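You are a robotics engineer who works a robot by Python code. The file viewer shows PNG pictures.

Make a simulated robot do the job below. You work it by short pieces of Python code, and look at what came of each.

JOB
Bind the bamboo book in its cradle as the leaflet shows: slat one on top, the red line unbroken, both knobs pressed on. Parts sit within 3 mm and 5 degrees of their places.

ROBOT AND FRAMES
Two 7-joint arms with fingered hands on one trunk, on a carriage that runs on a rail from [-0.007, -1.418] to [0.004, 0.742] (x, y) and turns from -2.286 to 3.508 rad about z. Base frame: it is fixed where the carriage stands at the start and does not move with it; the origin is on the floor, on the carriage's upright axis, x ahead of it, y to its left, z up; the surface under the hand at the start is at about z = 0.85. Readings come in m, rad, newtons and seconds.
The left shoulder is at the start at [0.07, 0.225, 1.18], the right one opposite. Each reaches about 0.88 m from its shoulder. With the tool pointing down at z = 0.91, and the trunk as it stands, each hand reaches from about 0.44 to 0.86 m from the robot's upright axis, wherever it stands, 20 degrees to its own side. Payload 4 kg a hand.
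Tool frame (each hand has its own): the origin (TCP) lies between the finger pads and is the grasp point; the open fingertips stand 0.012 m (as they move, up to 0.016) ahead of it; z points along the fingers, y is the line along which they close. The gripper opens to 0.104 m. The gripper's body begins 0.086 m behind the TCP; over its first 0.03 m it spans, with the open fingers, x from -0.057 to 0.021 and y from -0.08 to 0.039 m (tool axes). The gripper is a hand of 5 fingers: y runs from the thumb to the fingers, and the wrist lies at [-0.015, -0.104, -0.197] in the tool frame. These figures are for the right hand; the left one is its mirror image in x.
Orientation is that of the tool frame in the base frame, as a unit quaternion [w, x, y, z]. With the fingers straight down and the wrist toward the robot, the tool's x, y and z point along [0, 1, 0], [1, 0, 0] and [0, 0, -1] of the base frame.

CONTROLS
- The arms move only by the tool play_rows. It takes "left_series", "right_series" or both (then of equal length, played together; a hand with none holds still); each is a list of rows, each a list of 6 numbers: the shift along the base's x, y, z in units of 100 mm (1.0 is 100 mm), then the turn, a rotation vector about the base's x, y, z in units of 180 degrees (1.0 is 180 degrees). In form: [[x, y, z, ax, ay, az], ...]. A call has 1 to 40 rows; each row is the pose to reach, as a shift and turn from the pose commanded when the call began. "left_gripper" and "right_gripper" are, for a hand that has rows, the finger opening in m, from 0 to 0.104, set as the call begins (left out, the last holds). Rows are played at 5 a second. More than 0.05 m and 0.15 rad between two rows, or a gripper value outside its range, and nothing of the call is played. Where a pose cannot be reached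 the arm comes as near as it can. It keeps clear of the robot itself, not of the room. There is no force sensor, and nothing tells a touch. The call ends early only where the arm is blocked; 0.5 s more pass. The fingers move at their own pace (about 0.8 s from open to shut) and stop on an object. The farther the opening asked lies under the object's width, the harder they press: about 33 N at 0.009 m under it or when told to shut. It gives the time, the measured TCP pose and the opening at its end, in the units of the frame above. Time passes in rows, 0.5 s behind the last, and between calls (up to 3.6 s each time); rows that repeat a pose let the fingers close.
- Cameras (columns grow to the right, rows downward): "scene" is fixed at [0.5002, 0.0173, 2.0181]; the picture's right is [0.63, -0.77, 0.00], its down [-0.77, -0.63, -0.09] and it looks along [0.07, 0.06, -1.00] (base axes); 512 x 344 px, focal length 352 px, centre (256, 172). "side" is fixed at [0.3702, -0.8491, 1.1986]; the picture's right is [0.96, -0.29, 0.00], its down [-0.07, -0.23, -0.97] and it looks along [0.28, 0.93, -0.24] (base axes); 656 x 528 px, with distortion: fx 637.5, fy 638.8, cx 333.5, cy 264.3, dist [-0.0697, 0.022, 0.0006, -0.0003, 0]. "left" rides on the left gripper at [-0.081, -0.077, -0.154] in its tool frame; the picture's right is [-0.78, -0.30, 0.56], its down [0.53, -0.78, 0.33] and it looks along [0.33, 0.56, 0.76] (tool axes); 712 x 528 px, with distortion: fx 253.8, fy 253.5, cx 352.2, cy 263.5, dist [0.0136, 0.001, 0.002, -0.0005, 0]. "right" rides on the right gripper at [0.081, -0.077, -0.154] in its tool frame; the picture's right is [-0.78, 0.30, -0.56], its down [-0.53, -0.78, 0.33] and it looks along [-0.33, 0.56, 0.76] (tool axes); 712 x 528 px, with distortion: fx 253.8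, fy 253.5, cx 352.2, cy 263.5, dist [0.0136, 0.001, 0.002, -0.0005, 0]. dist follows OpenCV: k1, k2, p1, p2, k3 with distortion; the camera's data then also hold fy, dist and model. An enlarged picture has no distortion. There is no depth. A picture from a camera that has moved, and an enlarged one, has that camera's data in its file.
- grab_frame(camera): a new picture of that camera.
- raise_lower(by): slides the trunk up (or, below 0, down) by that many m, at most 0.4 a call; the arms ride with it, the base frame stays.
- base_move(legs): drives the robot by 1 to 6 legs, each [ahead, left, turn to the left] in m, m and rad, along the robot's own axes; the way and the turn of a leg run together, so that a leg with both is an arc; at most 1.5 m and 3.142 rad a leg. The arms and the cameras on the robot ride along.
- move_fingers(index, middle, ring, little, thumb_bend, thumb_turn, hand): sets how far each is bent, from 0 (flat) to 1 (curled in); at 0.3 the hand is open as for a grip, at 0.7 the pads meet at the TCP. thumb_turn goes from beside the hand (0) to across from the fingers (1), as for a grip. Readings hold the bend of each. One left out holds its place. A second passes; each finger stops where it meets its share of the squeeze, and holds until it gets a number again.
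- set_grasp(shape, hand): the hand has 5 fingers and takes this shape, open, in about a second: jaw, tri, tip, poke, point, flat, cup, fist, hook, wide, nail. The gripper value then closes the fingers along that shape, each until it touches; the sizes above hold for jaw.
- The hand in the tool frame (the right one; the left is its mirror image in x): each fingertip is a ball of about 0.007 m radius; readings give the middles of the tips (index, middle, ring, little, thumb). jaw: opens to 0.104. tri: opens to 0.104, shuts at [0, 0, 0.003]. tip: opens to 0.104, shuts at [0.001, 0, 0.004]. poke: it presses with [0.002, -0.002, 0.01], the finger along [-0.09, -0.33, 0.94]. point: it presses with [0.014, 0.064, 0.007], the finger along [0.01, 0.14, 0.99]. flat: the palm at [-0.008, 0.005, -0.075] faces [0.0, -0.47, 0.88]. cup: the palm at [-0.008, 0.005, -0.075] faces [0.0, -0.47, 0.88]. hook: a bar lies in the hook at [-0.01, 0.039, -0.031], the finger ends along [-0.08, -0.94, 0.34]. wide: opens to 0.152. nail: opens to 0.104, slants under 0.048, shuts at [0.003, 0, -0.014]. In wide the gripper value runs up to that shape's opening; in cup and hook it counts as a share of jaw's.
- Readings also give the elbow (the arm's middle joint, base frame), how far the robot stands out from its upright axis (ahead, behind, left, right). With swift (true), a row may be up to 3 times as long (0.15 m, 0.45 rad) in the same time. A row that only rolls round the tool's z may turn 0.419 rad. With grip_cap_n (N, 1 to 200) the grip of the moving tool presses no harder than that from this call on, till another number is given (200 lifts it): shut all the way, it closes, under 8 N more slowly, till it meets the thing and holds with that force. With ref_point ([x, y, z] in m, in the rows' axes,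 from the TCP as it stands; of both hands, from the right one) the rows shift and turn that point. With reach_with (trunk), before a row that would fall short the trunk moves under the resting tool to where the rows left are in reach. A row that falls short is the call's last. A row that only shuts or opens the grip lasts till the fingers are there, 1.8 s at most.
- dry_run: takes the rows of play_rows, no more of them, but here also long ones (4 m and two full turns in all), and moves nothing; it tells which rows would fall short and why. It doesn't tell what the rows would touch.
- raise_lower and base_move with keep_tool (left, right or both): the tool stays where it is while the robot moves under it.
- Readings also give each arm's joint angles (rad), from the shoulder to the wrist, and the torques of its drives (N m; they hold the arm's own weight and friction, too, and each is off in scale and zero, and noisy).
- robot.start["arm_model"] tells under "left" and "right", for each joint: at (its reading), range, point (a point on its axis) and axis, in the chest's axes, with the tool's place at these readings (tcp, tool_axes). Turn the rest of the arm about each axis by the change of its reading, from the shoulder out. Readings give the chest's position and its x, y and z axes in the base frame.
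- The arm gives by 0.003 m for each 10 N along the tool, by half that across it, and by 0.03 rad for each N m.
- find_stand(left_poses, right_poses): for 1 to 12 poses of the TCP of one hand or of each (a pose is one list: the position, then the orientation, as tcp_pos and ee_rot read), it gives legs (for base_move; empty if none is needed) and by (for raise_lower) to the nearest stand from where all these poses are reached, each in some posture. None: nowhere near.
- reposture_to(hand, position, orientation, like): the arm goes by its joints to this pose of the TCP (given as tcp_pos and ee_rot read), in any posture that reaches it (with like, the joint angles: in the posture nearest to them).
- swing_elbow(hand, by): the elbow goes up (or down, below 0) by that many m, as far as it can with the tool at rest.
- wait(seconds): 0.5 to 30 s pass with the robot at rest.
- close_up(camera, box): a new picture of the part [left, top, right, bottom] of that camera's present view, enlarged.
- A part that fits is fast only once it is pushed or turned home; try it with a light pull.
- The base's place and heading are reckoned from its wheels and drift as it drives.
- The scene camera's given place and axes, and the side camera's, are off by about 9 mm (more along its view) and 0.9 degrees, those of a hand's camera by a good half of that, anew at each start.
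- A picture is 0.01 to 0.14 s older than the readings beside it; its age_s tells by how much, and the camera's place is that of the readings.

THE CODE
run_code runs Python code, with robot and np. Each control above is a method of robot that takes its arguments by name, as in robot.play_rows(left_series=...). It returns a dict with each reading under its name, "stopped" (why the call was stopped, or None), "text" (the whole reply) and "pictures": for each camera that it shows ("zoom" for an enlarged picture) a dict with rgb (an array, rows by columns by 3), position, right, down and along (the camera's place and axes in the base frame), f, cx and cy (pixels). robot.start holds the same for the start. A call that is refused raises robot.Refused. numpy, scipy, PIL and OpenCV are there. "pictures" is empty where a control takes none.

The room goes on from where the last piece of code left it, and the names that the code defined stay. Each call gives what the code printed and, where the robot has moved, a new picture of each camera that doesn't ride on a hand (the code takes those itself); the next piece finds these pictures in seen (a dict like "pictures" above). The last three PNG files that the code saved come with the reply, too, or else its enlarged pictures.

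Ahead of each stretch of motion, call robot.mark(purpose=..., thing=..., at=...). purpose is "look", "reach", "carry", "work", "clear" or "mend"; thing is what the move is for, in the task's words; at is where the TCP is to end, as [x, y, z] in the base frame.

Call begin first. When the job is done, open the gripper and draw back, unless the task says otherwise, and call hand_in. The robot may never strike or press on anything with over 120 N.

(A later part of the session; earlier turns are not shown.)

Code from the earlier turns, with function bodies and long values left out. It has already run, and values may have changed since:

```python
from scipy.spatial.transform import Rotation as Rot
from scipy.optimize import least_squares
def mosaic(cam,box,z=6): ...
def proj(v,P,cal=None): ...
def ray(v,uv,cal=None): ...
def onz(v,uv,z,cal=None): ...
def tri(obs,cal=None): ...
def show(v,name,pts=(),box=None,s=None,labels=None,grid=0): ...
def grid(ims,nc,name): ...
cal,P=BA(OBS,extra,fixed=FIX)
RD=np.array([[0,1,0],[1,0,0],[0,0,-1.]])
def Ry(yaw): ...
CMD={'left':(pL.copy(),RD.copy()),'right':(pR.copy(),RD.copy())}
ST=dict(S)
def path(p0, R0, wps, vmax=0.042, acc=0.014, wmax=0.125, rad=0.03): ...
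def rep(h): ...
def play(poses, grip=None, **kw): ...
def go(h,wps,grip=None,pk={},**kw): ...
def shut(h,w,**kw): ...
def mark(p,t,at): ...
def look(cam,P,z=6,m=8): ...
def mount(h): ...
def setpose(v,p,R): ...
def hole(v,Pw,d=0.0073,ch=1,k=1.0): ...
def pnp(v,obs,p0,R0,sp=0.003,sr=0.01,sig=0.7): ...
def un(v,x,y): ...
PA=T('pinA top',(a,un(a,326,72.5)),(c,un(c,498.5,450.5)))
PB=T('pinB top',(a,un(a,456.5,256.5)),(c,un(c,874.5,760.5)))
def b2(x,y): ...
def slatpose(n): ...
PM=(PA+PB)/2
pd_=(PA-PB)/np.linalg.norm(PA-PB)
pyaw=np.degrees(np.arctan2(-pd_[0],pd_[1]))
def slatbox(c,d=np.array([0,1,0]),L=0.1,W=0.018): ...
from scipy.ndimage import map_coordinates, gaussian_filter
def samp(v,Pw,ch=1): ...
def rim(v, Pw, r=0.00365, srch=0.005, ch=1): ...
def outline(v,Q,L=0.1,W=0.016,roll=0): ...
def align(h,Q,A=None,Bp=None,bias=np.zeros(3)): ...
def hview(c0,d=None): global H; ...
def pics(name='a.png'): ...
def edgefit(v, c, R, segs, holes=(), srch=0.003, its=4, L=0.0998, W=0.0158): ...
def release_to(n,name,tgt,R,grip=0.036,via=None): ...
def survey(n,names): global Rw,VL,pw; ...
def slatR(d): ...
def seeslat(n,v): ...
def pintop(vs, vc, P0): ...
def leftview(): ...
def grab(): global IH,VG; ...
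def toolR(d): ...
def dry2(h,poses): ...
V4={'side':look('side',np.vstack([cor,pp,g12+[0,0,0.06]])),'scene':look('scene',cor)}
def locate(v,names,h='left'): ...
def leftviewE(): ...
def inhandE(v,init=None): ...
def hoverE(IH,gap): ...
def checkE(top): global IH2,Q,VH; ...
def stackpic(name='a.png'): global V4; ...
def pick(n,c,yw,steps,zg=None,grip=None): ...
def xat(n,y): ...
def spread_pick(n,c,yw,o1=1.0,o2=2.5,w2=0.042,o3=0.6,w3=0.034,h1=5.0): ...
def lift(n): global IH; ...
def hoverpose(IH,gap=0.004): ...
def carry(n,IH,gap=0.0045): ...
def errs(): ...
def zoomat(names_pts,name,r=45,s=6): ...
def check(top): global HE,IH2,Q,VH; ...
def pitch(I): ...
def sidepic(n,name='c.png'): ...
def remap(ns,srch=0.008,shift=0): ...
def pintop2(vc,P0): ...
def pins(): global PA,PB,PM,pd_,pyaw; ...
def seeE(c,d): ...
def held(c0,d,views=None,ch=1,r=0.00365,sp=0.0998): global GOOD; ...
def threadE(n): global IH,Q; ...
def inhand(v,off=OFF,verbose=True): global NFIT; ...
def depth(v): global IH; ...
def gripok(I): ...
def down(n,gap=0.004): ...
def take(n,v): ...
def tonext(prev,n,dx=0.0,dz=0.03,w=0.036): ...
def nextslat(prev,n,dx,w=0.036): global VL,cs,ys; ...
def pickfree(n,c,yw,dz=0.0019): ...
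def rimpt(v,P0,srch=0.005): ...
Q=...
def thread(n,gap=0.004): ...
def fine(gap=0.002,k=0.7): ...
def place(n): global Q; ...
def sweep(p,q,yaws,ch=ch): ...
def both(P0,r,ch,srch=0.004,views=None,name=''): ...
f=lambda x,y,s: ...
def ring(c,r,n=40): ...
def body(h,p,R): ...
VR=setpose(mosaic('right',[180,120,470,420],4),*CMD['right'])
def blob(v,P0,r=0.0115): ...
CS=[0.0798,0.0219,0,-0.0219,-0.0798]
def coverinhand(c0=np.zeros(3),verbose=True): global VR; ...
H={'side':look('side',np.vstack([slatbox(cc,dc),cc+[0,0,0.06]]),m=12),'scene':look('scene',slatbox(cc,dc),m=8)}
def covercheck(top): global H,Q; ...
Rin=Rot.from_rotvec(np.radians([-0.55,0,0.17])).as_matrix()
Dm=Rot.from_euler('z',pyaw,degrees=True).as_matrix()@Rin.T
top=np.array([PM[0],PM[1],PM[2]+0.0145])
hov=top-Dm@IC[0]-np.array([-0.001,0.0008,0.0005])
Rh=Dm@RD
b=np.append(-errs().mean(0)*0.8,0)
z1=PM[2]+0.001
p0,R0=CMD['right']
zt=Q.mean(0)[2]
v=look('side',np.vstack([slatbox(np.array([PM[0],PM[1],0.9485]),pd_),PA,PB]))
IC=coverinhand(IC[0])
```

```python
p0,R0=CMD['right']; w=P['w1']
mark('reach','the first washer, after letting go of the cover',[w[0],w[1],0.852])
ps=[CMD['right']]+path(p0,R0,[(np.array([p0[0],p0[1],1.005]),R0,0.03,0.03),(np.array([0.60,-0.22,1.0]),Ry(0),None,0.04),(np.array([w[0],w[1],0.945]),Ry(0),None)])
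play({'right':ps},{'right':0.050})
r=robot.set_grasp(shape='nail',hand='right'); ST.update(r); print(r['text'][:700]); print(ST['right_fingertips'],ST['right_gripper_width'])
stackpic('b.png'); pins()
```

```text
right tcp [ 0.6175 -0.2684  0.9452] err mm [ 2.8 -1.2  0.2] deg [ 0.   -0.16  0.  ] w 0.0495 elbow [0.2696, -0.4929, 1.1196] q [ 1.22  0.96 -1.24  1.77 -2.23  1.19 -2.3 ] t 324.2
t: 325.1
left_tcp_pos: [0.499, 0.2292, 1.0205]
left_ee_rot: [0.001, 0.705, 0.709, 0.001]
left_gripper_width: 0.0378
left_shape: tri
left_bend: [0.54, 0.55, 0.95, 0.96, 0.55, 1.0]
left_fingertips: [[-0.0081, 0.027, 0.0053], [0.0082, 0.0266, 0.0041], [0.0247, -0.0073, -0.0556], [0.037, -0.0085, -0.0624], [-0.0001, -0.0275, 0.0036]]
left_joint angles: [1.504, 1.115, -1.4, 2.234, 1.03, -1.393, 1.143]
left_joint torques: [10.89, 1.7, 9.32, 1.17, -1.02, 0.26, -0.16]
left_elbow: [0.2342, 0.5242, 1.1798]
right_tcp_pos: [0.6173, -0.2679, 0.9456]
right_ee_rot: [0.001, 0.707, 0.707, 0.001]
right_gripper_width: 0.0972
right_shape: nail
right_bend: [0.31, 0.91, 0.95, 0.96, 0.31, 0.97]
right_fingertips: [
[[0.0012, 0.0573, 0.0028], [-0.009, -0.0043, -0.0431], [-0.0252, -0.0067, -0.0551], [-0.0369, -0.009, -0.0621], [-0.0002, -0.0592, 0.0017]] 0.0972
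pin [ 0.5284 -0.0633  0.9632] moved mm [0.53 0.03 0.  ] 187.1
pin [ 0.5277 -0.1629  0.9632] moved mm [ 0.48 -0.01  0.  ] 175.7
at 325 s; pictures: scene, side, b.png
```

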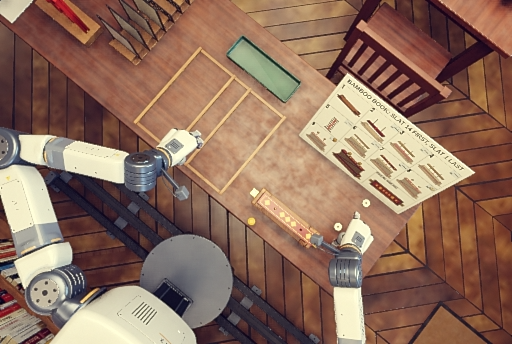

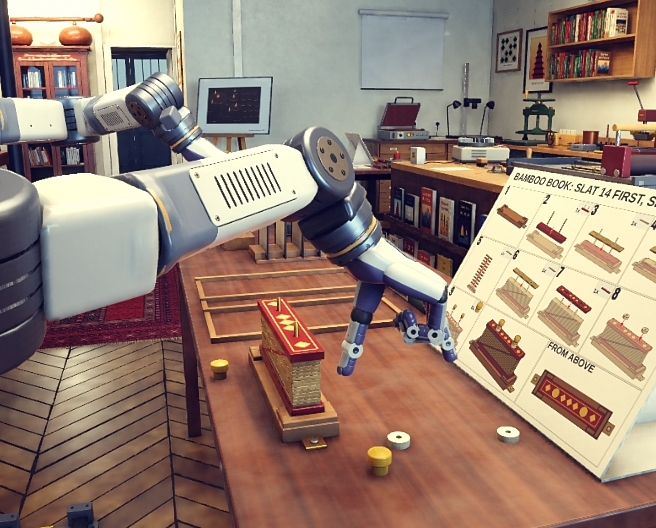

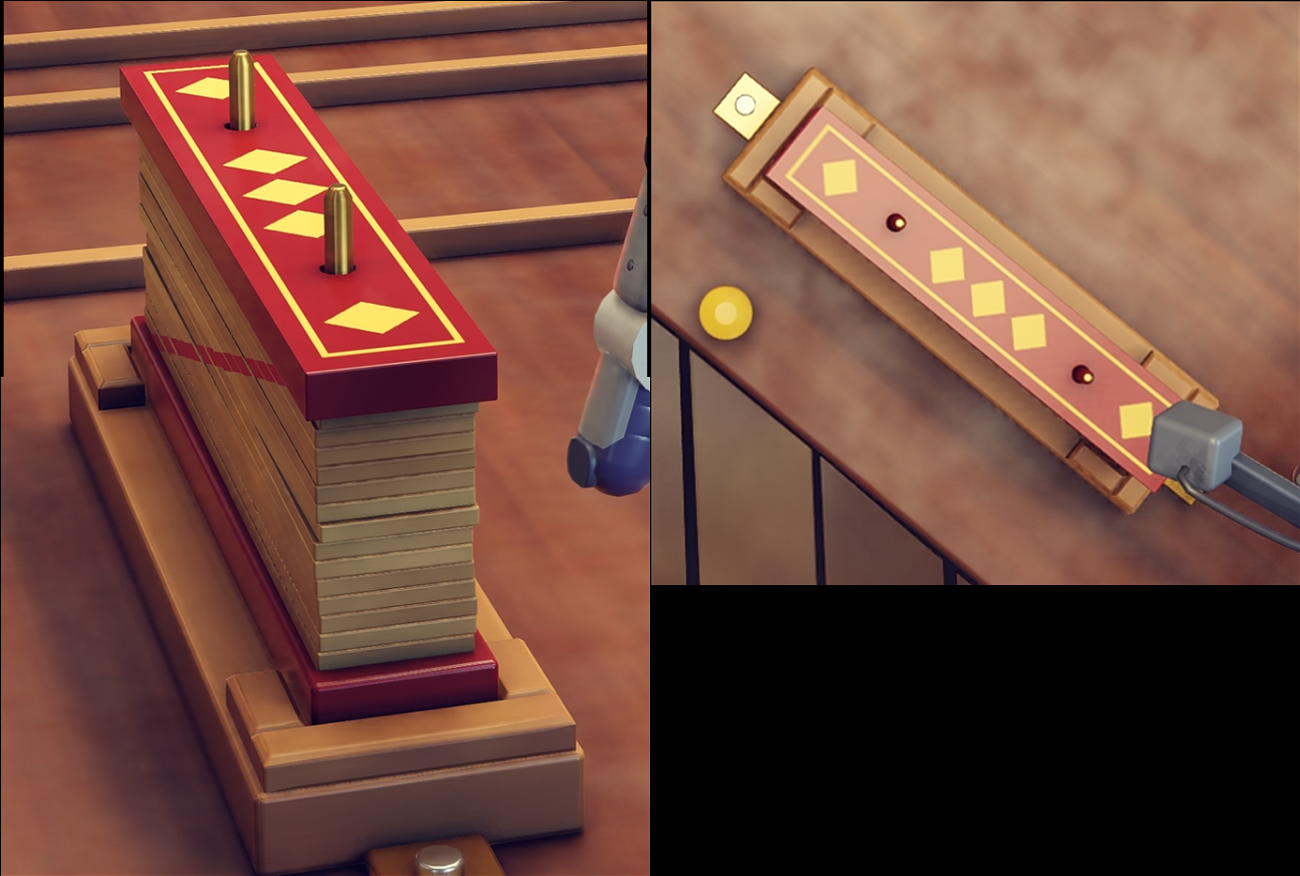

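```python
w=P['w1']; R=Ry(0)
go('right',[(np.array([w[0]+0.0005,w[1]-0.0025,0.872]),R,0.02)],grip=0.034)
print(ST['right_fingertips'],ST['right_bend'])
def wviews(c,rbox=[230,170,420,380]):
    global H
    H={'side':look('side',np.array([c+[0.03,0,0.03],c-[0.03,0,0.015]]),m=6),'right':setpose(mosaic('right',rbox,5),*CMD['right'])}
    return H
def wpics(pts=(),name='a.png'):
    grid([show(H[k],None,proj(H[k],np.array(pts)) if len(pts) else (),s=700/H[k].img.shape[1]) for k in H],2,name)
wviews(w); pm,Rm=CMD['right']; tips=np.array(ST['right_fingertips'])[[0,4]]@Rm.T+pm; print(tips); wpics([w,*tips])
```

```text
right tcp [ 0.6168 -0.2703  0.8723] err mm [ 1.6 -0.6  0.3] deg [ 0.   -0.16  0.  ] w 0.0334 elbow [0.2624, -0.4853, 1.0962] q [ 1.1   0.94 -1.29  1.72 -2.35  1.05 -2.25] t 326.8
[[0.0018, 0.0217, -0.0149], [-0.0088, -0.0041, -0.0479], [-0.0255, -0.0068, -0.0568], [-0.0357, -0.0081, -0.0636], [0.0018, -0.0236, -0.0163]] [0.71, 0.94, 0.96, 0.97, 0.47, 1.0]
[[ 0.6369 -0.2679  0.8869]
 [ 0.5916 -0.2679  0.8883]]
at 327 s; pictures: scene, side, a.png
```

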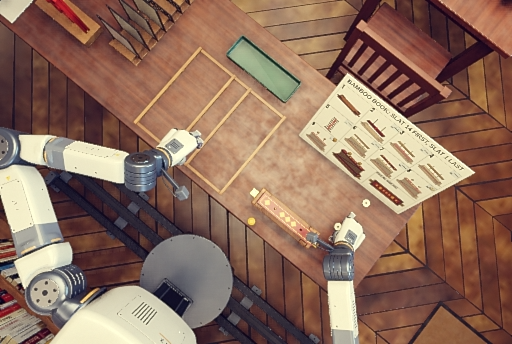

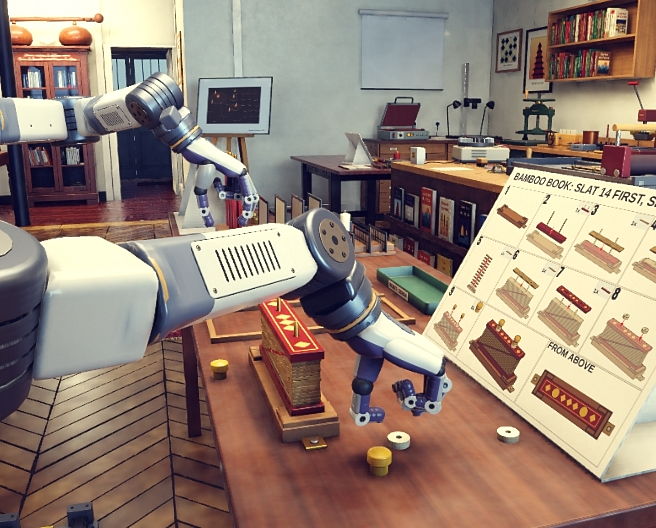

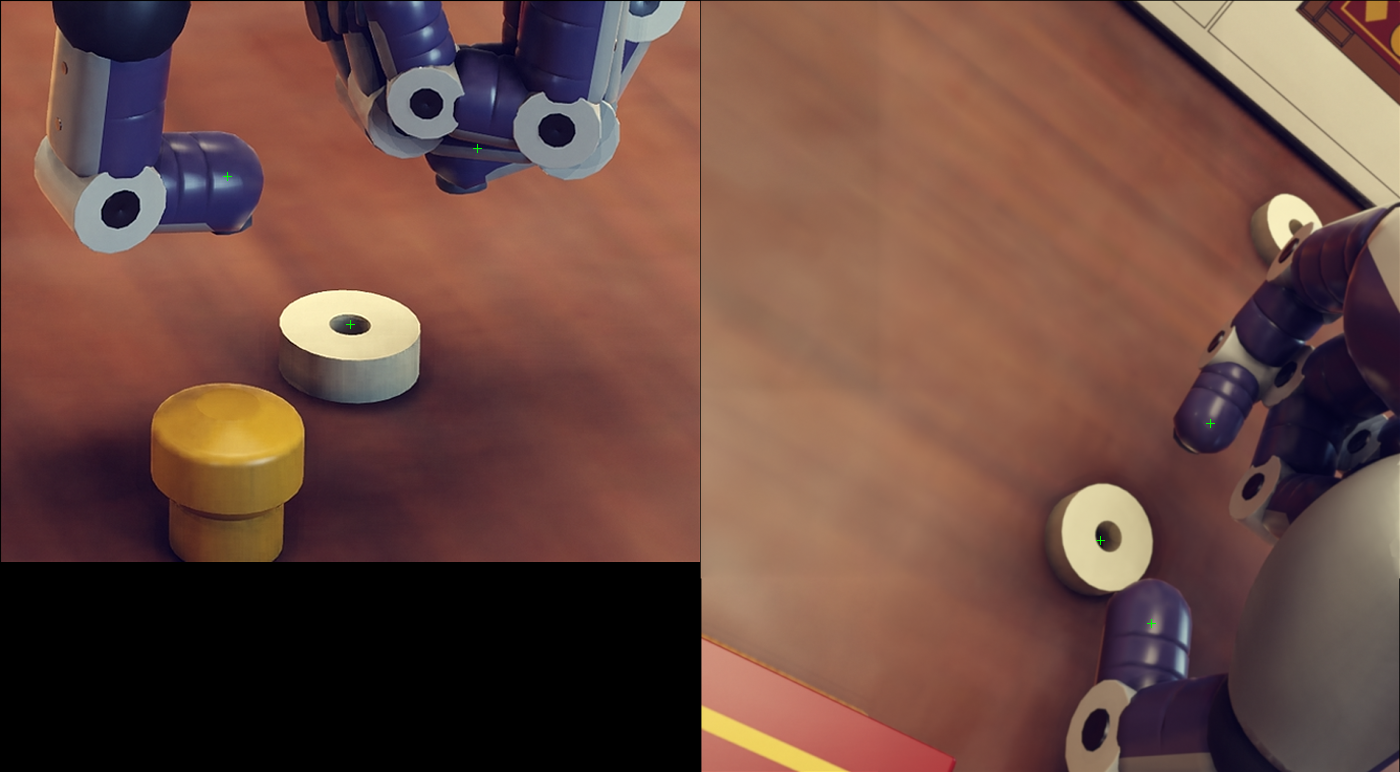

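```python
x=rim(H['right'],w,r=0.0035); q=onz(H['right'],x[0],w[2]-0.0005); print(x[1:],'washer in the commanded frame',q,((q-w)*1000).round(2))
tm=tips.mean(0); print('tips mid',tm,'shift',((q-tm)*1000).round(2))
```

```text
(np.float32(148.36806), np.float64(0.0034469488406973186), np.float64(1.011659567624782e-05)) washer in the commanded frame [ 0.6168 -0.269   0.8565] [ 2.08 -1.79 -0.5 ]
tips mid [ 0.6143 -0.2679  0.8876] shift [  2.53  -1.09 -31.08]
at 327 s; pictures: none, as the robot has not moved
```

```python
p0,R0=CMD['right']; g=np.array([p0[0]+0.0021,p0[1]-0.0011,0.8415]); GW=g-P['w1']
go('right',[(g+[0,0,0.012],R0,0.010,0.004),(g,R0,0.005)]); print(ST['right_joint torques'],ST['right_fingertips'])
wviews(w); wpics([w],'a.png')
shut('right',0.0,grip_cap_n=5); print(ST['right_fingertips'],ST['right_joint torques'])
wviews(w); wpics([w],'b.png')
if ST['right_gripper_width']>0.015:
    mark('carry','the first washer onto the far pin',[PA[0],PA[1],0.941])
    go('right',[(g+[0,0,0.024],R0,0.008)]); print(ST['right_fingertips'])
    wviews(w+[0,0,0.024]); wpics([w+[0,0,0.024]],'c.png')
```

```text
right tcp [ 0.6177 -0.2707  0.8415] err mm [0.4 0.1 0. ] deg [-0.08 -0.24 -0.  ] w 0.0344 elbow [0.268, -0.4826, 1.0856] q [ 1.05  0.92 -1.31  1.67 -2.39  1.   -2.23] t 328.1
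[14.43, 3.79, 6.99, 1.35, -0.7, -0.34, -0.11] [[0.002, 0.0239, -0.0144], [-0.009, -0.0041, -0.0472], [-0.025, -0.0072, -0.0556], [-0.0359, -0.0078, -0.0619], [0.0009, -0.0251, -0.016]]
right tcp [ 0.6176 -0.2706  0.8418] err mm [0.3 0.2 0.3] deg [-0.08 -0.24 -0.  ] w 0.0224 elbow [0.268, -0.4826, 1.0856] q [ 1.05  0.92 -1.3   1.67 -2.39  1.   -2.23] t 328.9
[[0.0032, 0.0167, -0.0139], [-0.009, -0.0041, -0.0472], [-0.025, -0.0072, -0.0556], [-0.0359, -0.0078, -0.0619], [0.0018, -0.0197, -0.0141]] [13.91, 3.9, 6.58, 1.79, -0.48, -0.17, -0.12]
right tcp [ 0.6182 -0.2711  0.8679] err mm [ 0.9 -0.3  2.4] deg [ 0.   -0.16 -0.  ] w 0.0172 elbow [0.2655, -0.4875, 1.0921] q [ 1.09  0.93 -1.29  1.7  -2.35  1.04 -2.25] t 330.1
[[0.0027, 0.0163, -0.0127], [-0.0094, -0.0037, -0.0566], [-0.025, -0.0054, -0.063], [-0.0362, -0.0063, -0.0687], [0.0036, -0.0173, -0.0148]]
at 330 s; pictures: scene, side, a.png, b.png, c.png
```

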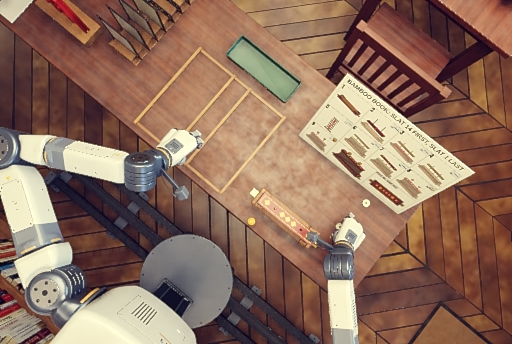

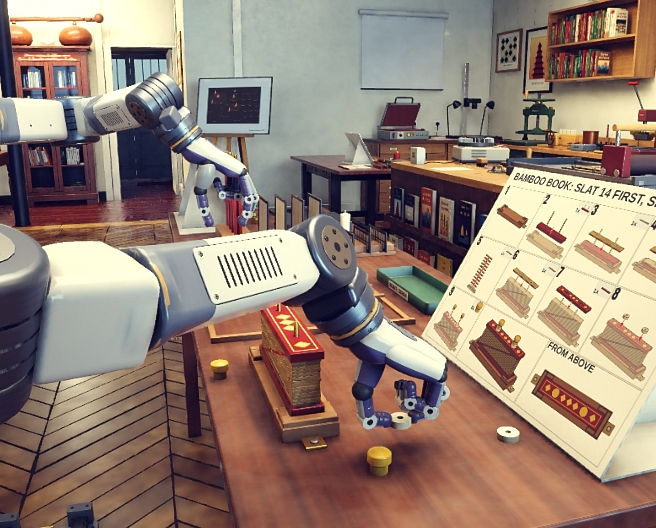

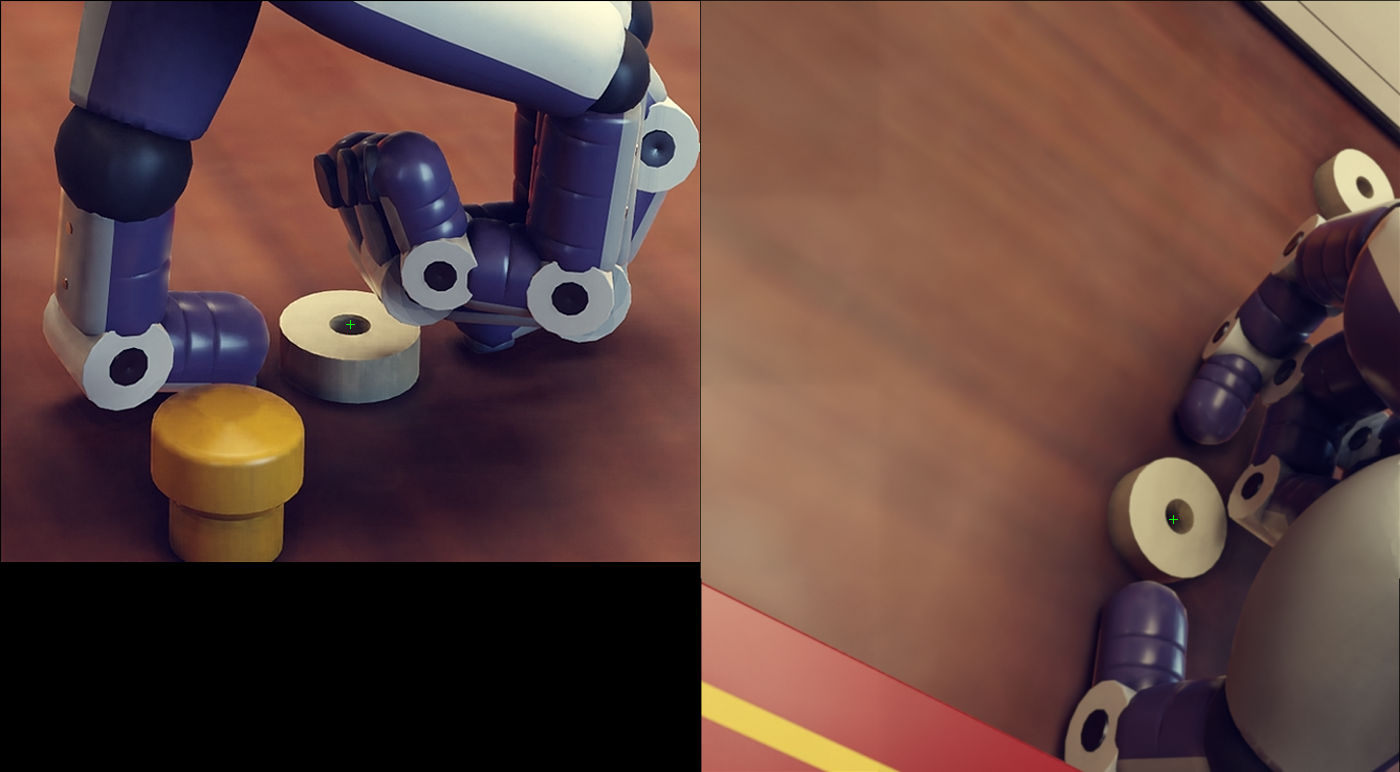

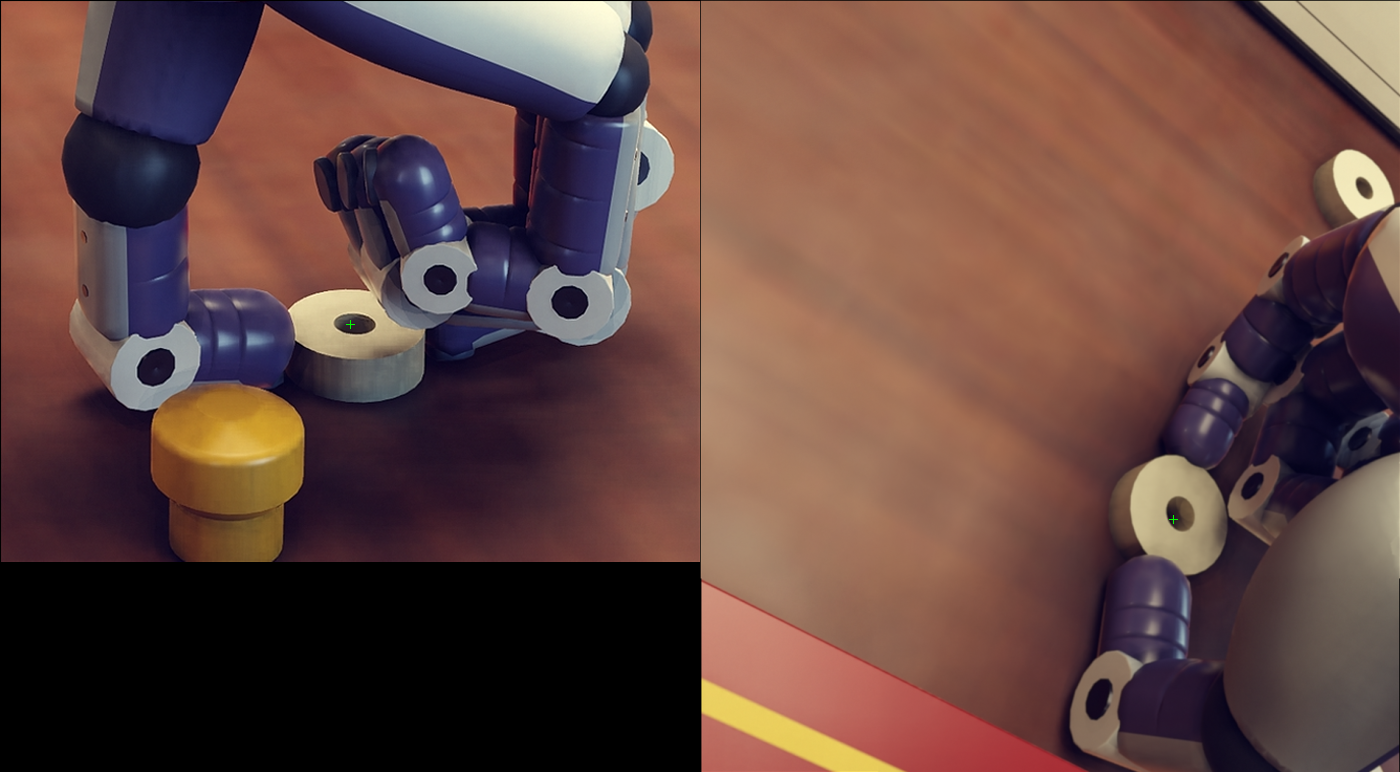

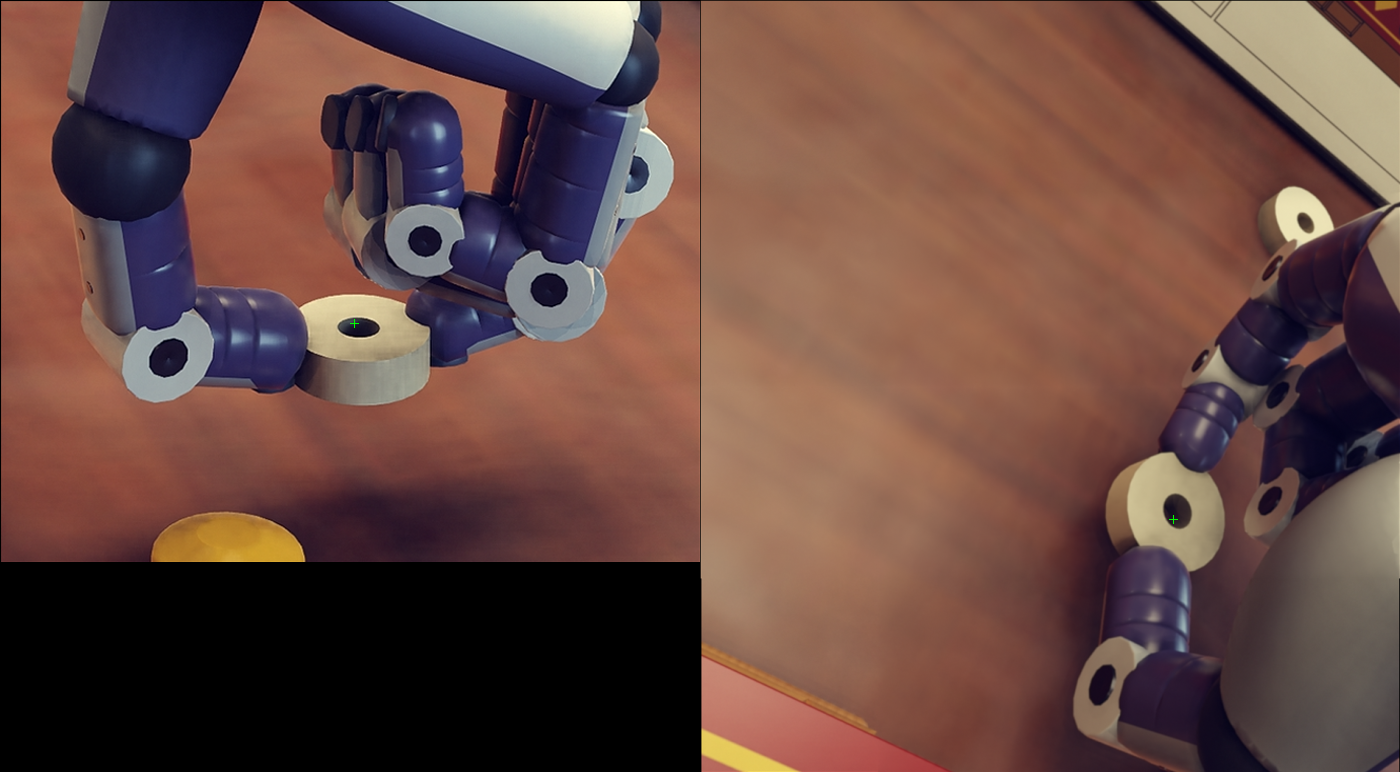

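```python
from scipy.ndimage import gaussian_filter1d
def ringfit(views,c,rv,rings,srch=0.0015,its=4,prior=0.15,minG=4.0):
    # rings: (radius, dz below top, sign (+1: brighter inside), channel, (a0,a1) arcs or None) per view name
    x=np.concatenate([c,rv[:2]]); x0=x.copy()
    def tf(x,q): return x[:3]+q@Rot.from_rotvec([x[3],x[4],0]).as_matrix().T
    for it in range(its):
        O=[]
        for k,v in views.items():
            for (r,dz,sg,ch,arc) in rings[k]:
                an=np.radians(np.arange(*(arc or (0,360)),6 if r>0.006 else 12))
                for a in an:
                    u=np.array([np.cos(a),np.sin(a),0]); q=u*r+[0,0,dz]; uv=proj(v,tf(x,q)); tg=proj(v,tf(x,q+np.array([-u[1],u[0],0])*1e-4))-uv; tg/=np.linalg.norm(tg)
                    nr=np.array([tg[1],-tg[0]]); 
                    if nr@(proj(v,tf(x,q+u*1e-4))-uv)<0: nr=-nr
                    sc=v.f/np.linalg.norm(tf(x,q)-v.pos); ss=np.arange(-srch*sc-2,srch*sc+2,0.25); pp=uv+ss[:,None]*nr
                    g=map_coordinates(v.img[...,ch].astype(np.float32),[pp[:,1],pp[:,0]],order=1,mode='nearest'); d=-gaussian_filter1d(g,4,order=1)*4
                    d=np.abs(d) if sg==0 else d*sg; m=d.argmax()
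                    if d[m]<minG or m<2 or m>len(d)-3: continue
                    O.append((k,q,pp[m],nr))
        f=lambda x:np.concatenate([np.array([(proj(views[k],tf(x,q))-uv)@nr for k,q,uv,nr in O]),(x[:3]-x0[:3])/0.005,(x[3:]-x0[3:])/prior])
        s=least_squares(f,x,loss='cauchy',f_scale=0.5,x_scale=0.001); x=s.x; srch=max(srch*0.6,0.0004)
    return x[:3],np.array([x[3],x[4],0]),len(O),np.median(np.abs(s.fun))
WR=[(0.012,0,1,1,None),(0.0035,0,-1,1,None)]
def washerinhand(c0=np.array([-0.0015,0.0025,0.015]),rv0=np.zeros(3)):
    v=setpose(mosaic('right',[290,230,420,350],6),np.zeros(3),RD); x=rim(v,c0,r=0.0035); c1=onz(v,x[0],c0[2])
    c,rv,n,e=ringfit({'r':v},c1,rv0,{'r':WR}); print('washer in hand mm',(c*1000).round(2),'tilt',np.degrees(rv).round(1),n,round(e,2))
    global VR; VR=v
    return c,rv
IW=washerinhand(); Rt=Rot.from_rotvec(IW[1]).as_matrix()
pts=np.vstack([ring([0,0,0],0.012,36),ring([0,0,0],0.0035,12),ring([0,0,-0.008],0.012,36)])@Rt.T+IW[0]
show(VR,'a.png',proj(VR,pts),s=1.3)
c,rv,n,e=ringfit({'s':H['side']},w+[0.0008,0,0.0235],np.zeros(3),{'s':WR}); print(c,np.degrees(rv),n,e,c-CMD['right'][0]-IW[0])
```

```text
washer in hand mm [ 0.26  2.48 14.04] tilt [ 0.4 -0.9  0. ] 75 0.11
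[ 0.6155 -0.2673  0.8802] [-0.066  -0.9912  0.    ] 66 0.10572961099355542 [-0.0021  0.001   0.0007]
at 330 s; pictures: a.png
```

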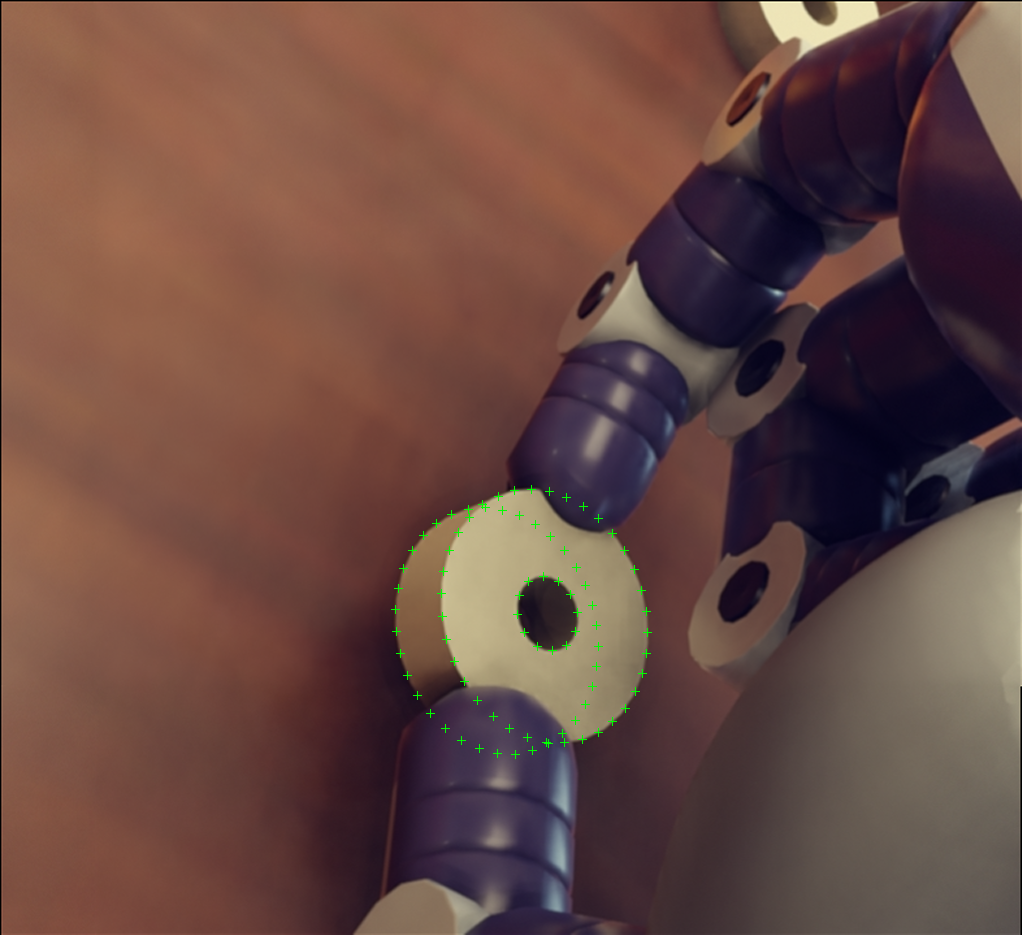

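```python
cm=np.array([PM[0],PM[1],0.947]); DW={}
for s in CS[:4]:
    uv,c,a=blob(V4['scene'],cm+pd_*s); DW[s]=c; print(s,((c-cm-pd_*s)*1000).round(2),round(a))
DW[CS[4]]=DW[0]+(DW[0]-DW[CS[0]])
def handerr(v,h,ss):
    obs=[]
    for s in ss:
        uv,c,a=blob(setpose(v,*CMD[h]),DW[s]); 
        if 172<a<198: obs.append((DW[s],uv))
        else: print('  skip diamond',s,round(a))
    return pnp(v,obs,*CMD[h],sig=0.3,sr=0.004)
def washercheck(top,Pn,ss):
    global H,IW,WQ
    IW=washerinhand(*IW)
    H={'side':look('side',np.array([top+[0.03,0,0.02],top-[0.03,0,0.035]]),m=6),'right':mosaic('right',[200,170,440,400],5)}
    p,R=handerr(H['right'],'right',ss); c1=p+R@RD.T@IW[0]
    c,rv,n,e=ringfit({'s':H['side']},c1,np.zeros(3),{'s':WR})
    uv=proj(H['side'],c); o,d=ray(H['side'],uv); c2=o+d*(c1[1]-o[1])/d[1]
    print('by hand cam',((c1-Pn)*1000).round(2),'side at that y',((c2-Pn)*1000).round(2),'side alone',((c-Pn)*1000).round(2),'tilt',np.degrees(rv).round(1),n,round(e,2))
    WQ=tri([(H['side'],uv),(H['right'],proj(H['right'],c1))]); print('both',((WQ-Pn)*1000).round(2),'hand err',((WQ-CMD['right'][0]-CMD['right'][1]@RD.T@IW[0])*1000).round(2))
    wpics([WQ,Pn]); return WQ
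HR=np.array([-0.0008,0.0010,0.0010])
top=PA+[0,0,0.013]; hov=top-IW[0]-HR; p0,R0=CMD['right']
go('right',[(np.array([0.615,-0.255,0.975]),R0,None,0.05),(np.array([0.56,-0.13,0.997]),R0,None,0.05),(hov+[0,0,0.028],R0,None,0.016),(hov,R0,0.009)])
washercheck(top,PA,CS[:3])
```

```text
0.0798 [-0.46  0.05 -0.  ] 181
0.0219 [-0.33  0.17 -0.  ] 181
0 [-0.26  0.16  0.  ] 181
-0.0219 [-0.21  0.23  0.  ] 184
right tcp [ 0.5294 -0.0678  0.9627] err mm [ 0.4 -1.   1.5] deg [ 0.   -0.16 -0.  ] w 0.0171 elbow [0.3555, -0.39, 1.1105] q [ 1.28  0.56 -1.34  2.02 -2.4   1.61 -1.8 ] t 333.2
washer in hand mm [ 0.38  2.54 13.93] tilt [ 0.1 -1.1  0. ] 63 0.1
  skip diamond 0.0219 171
  skip diamond 0 262
pnp n 1 dpos mm [0.25 0.29 0.02] deg [ 0. -0. -0.] res px [0.]
by hand cam [ 1.17 -0.65 11.92] side at that y [-0.08 -0.65 12.9 ] side alone [-0.14 -0.92 12.98] tilt [-0.2 -1.   0. ] 59 0.11
both [ 0.31 -0.01 12.87] hand err [-0.61  0.93  0.97]
at 333 s; pictures: scene, side, a.png
```

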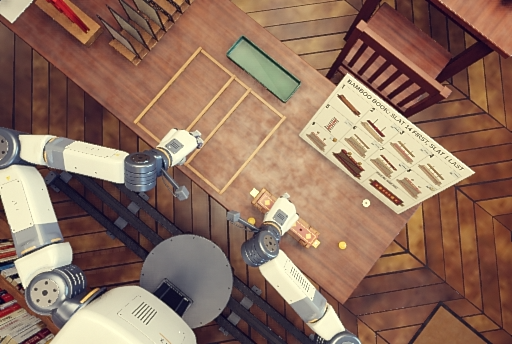

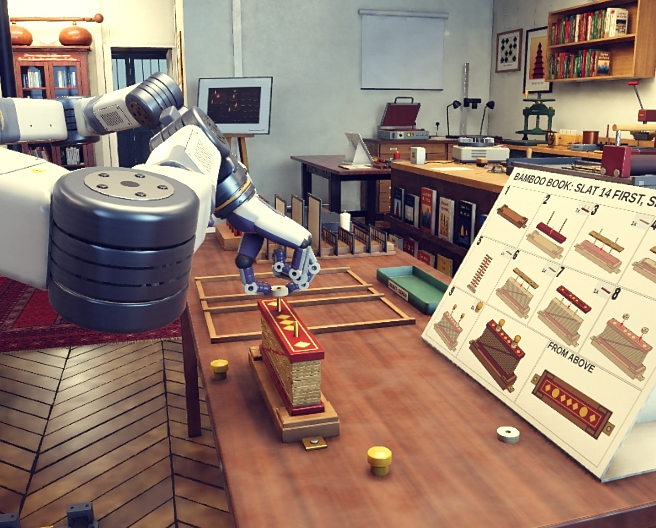

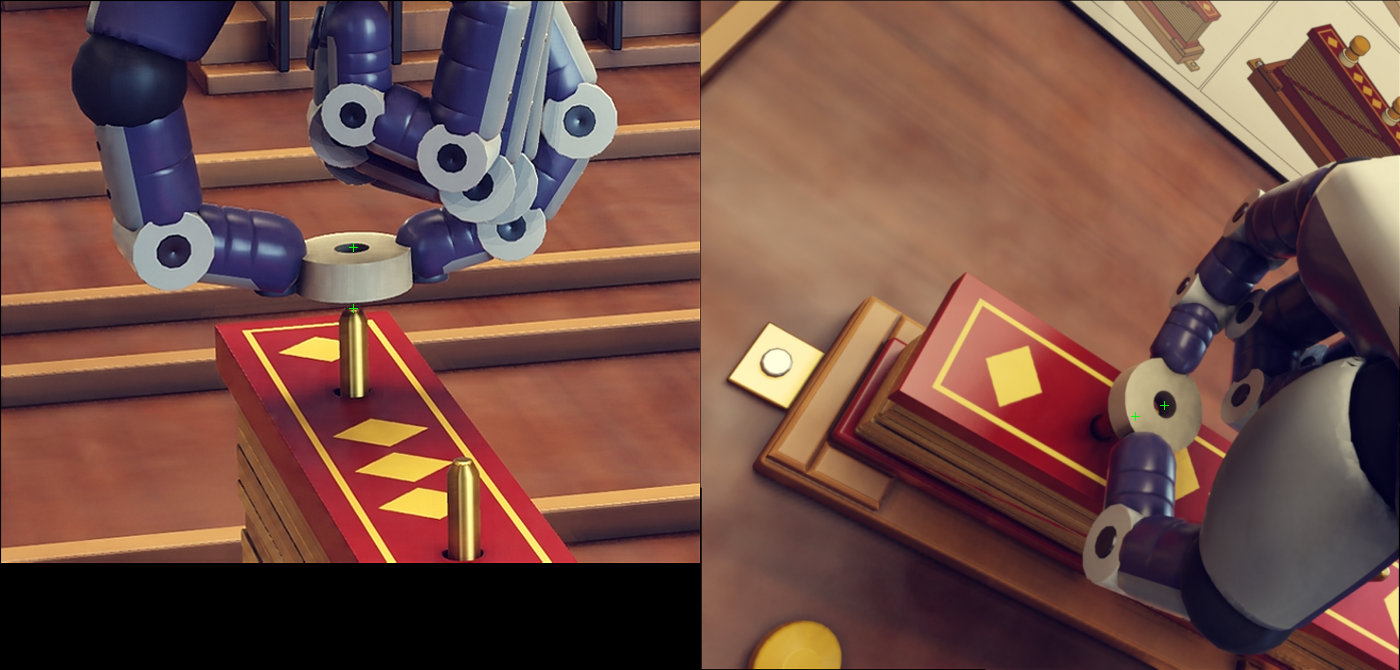

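```python
p0,R0=CMD['right']; b=np.array([-0.0004,0.0005,0])
go('right',[(p0+b+[0,0,-0.004],R0,0.002,0.001),(p0+b+[0,0,-0.0085],R0,0.002)])
washercheck(PA+[0,0,0.0045],PA,CS[:1])
```

```text
right tcp [ 0.5301 -0.066   0.9536] err mm [1.5 0.3 0.9] deg [-0.08 -0.24 -0.  ] w 0.0171 elbow [0.3534, -0.3922, 1.1027] q [ 1.26  0.56 -1.35  2.02 -2.42  1.6  -1.8 ] t 334.5
washer in hand mm [ 0.63  2.25 13.5 ] tilt [-1.4 -1.2  0. ] 67 0.13
pnp n 1 dpos mm [0.62 0.34 0.18] deg [ 0. -0. -0.] res px [0.]
by hand cam [ 1.39 -0.38  3.14] side at that y [ 2.08 -0.38  3.29] side alone [ 2.01 -0.74  3.4 ] tilt [-0.1  1.6  0. ] 31 0.42
both [ 1.77 -0.48  3.15] hand err [1.   0.25 0.19]
at 335 s; pictures: scene, side, a.png
```

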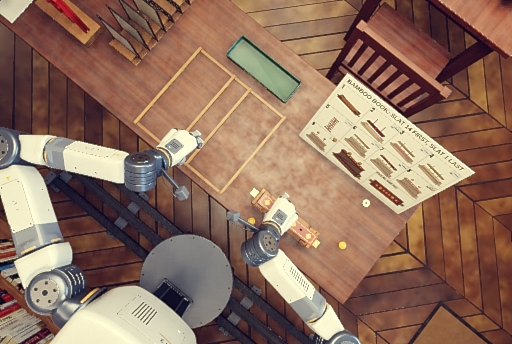

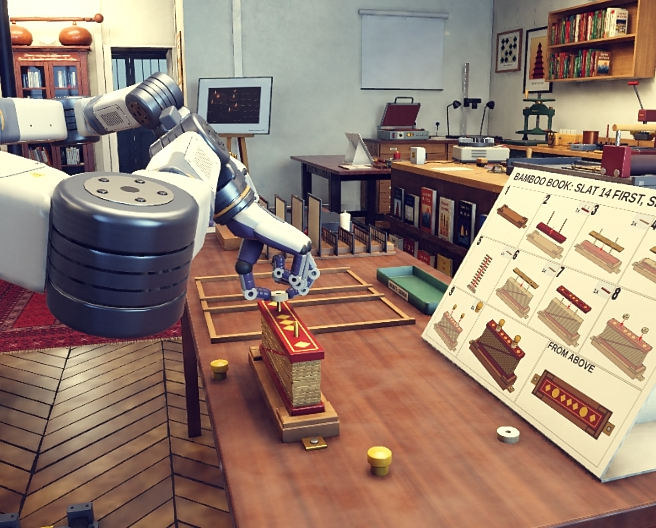

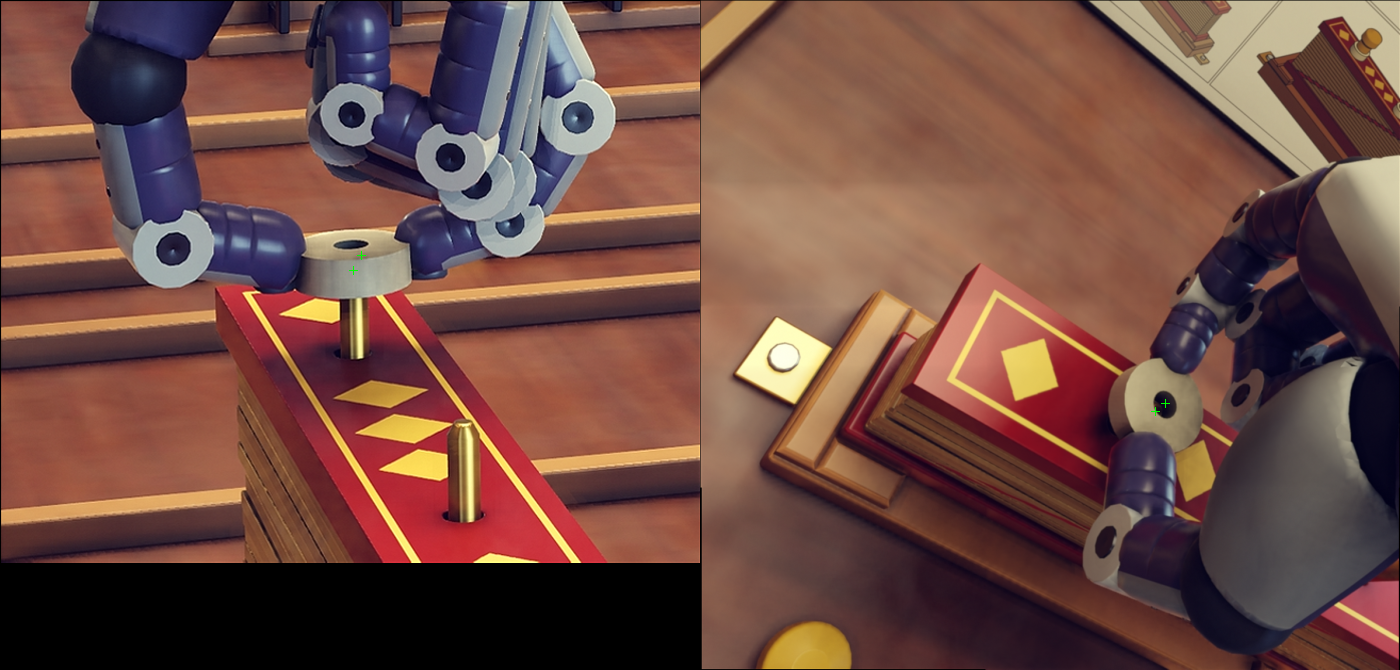

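```python
def washercheck(top,Pn,ss):
    global H,IW,WQ
    IW=washerinhand(*IW)
    H={'side':look('side',np.array([top+[0.03,0,0.02],top-[0.03,0,0.035]]),m=6),'right':mosaic('right',[200,170,440,400],5)}
    p,R=handerr(H['right'],'right',ss); c1=p+R@RD.T@IW[0]; return wsolve(c1,Pn)
def wsolve(c1,Pn):
    global WQ
    x=rim(H['side'],c1,r=0.0035,srch=0.005); o,d=ray(H['side'],x[0]); c0=o+d*(c1[1]-o[1])/d[1]
    c,rv,n,e=ringfit({'s':H['side']},c0,np.zeros(3),{'s':WR},srch=0.0008)
    uv=proj(H['side'],c); o,d=ray(H['side'],uv); c2=o+d*(c1[1]-o[1])/d[1]
    print('by hand cam',((c1-Pn)*1000).round(2),'side at that y',((c2-Pn)*1000).round(2),'side alone',((c-Pn)*1000).round(2),'tilt',np.degrees(rv).round(1),n,round(e,2))
    WQ=tri([(H['side'],uv),(H['right'],proj(H['right'],c1))]); print('both',((WQ-Pn)*1000).round(2),'hand err',((WQ-CMD['right'][0]-CMD['right'][1]@RD.T@IW[0])*1000).round(2))
    wpics([WQ,Pn]); return WQ
wsolve(WQ,PA)
p0,R0=CMD['right']
go('right',[(p0+[0,0,0.9562-WQ[2]],R0,0.003)])
washercheck(np.array([PA[0],PA[1],0.956]),PA,CS[:1])
```

```text
by hand cam [ 1.77 -0.48  3.15] side at that y [-0.44 -0.48  5.59] side alone [-0.48 -0.64  5.64] tilt [-1.4 -1.1  0. ] 59 0.1
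both [0.15 0.89 5.36] hand err [-0.62  1.61  2.4 ]
right tcp [ 0.5301 -0.0668  0.9428] err mm [ 1.5 -0.5  2.5] deg [ 0.   -0.16 -0.  ] w 0.0171 elbow [0.3526, -0.3897, 1.0983] q [ 1.25  0.57 -1.36  2.02 -2.44  1.58 -1.79] t 335.8
washer in hand mm [ 0.2   2.68 14.27] tilt [-1.1 -1.1  0. ] 66 0.08
pnp n 1 dpos mm [0.58 0.13 0.25] deg [ 0.  0. -0.] res px [0.]
by hand cam [ 0.92 -0.17 -8.43] side at that y [ 3.31 -0.17 -5.71] side alone [ 3.12 -1.11 -5.42] tilt [-1.9  4.2  0. ] 41 0.53
both [ 1.91  0.3  -6.68] hand err [1.57 0.6  1.99]
at 336 s; pictures: scene, side, a.png
```

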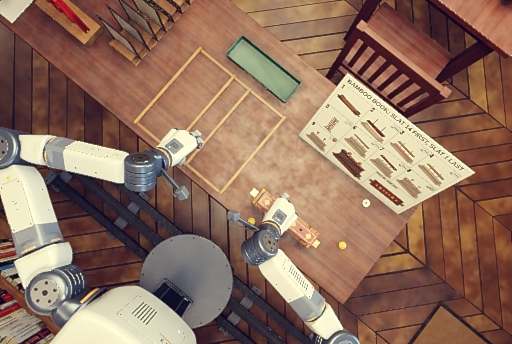

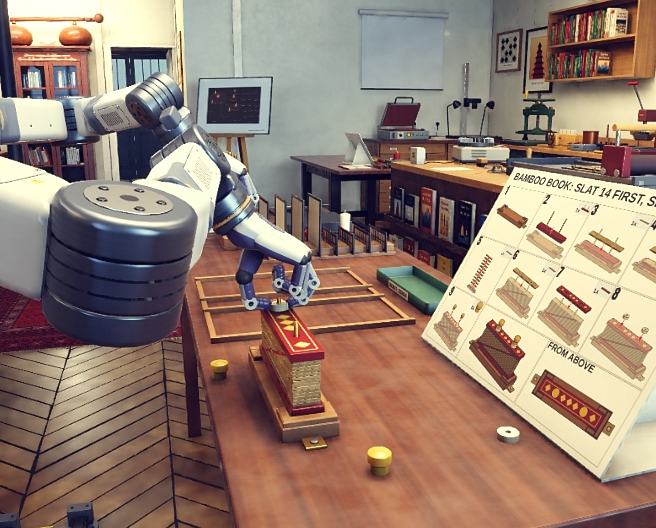

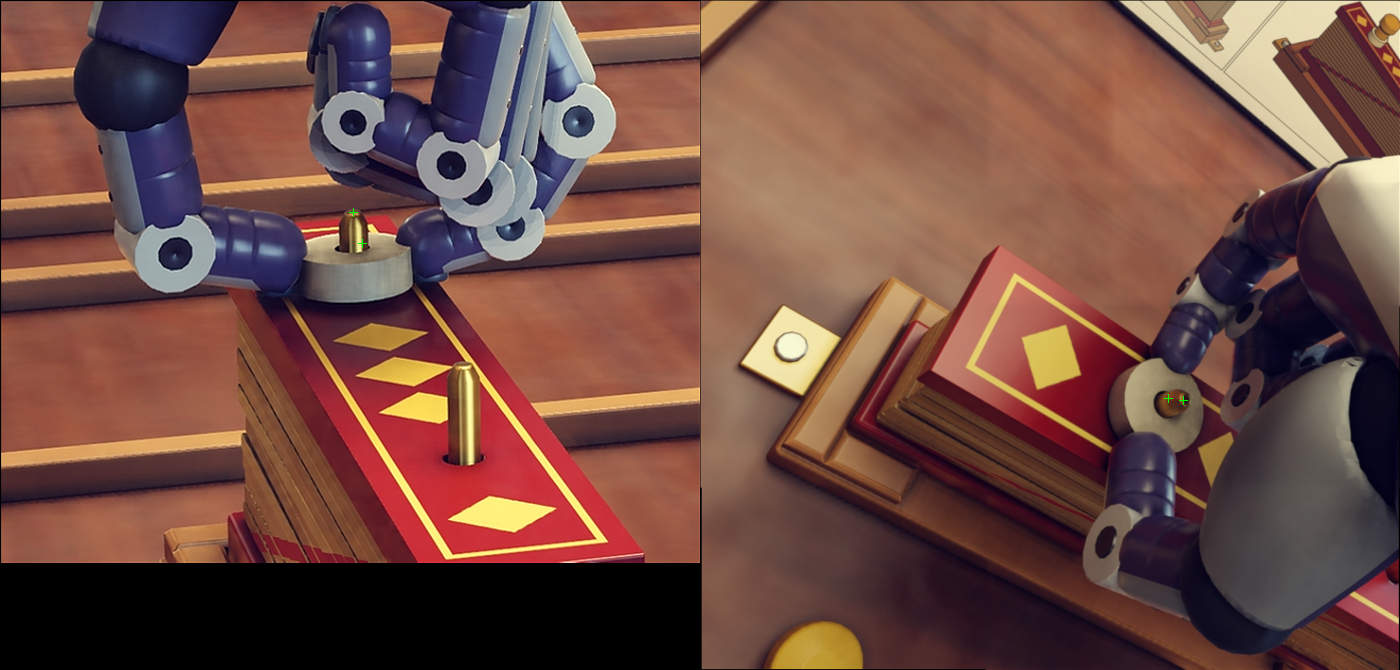

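```python
va=mosaic('side',[470,140,570,220],6); vb=mosaic('scene',[310,45,390,100],6)
def corner(v,box):
    return None
show(va,'a.png',s=1.0); show(vb,'b.png',s=1.2)
w=P['w2']; R2=Ry(-60); off=np.array([GW[0],GW[1],0]); tw=np.array([0.0003,0.0022,0])
g2=w-R2@RD.T@tw+np.array([0.0021,-0.0015,0]); g2[2]=0.8415; print(g2)
p0,R0=CMD['right']
dry2('right',[(p0+[0,0,0.04],R0),(np.array([0.66,-0.22,0.97]),Ry(-35)),(g2+[0,0,0.03],R2),(g2,R2)])
```

```text
[ 0.7341 -0.2945  0.8415]
every row is in reach
right fingertips at the last pose, as now bent (base frame): [[0.746, -0.307, 0.856], [0.726, -0.296, 0.9], [0.712, -0.303, 0.907], [0.701, -0.308, 0.912], [0.729, -0.277, 0.858]]
at 336 s; pictures: scene, side, a.png, b.png
```

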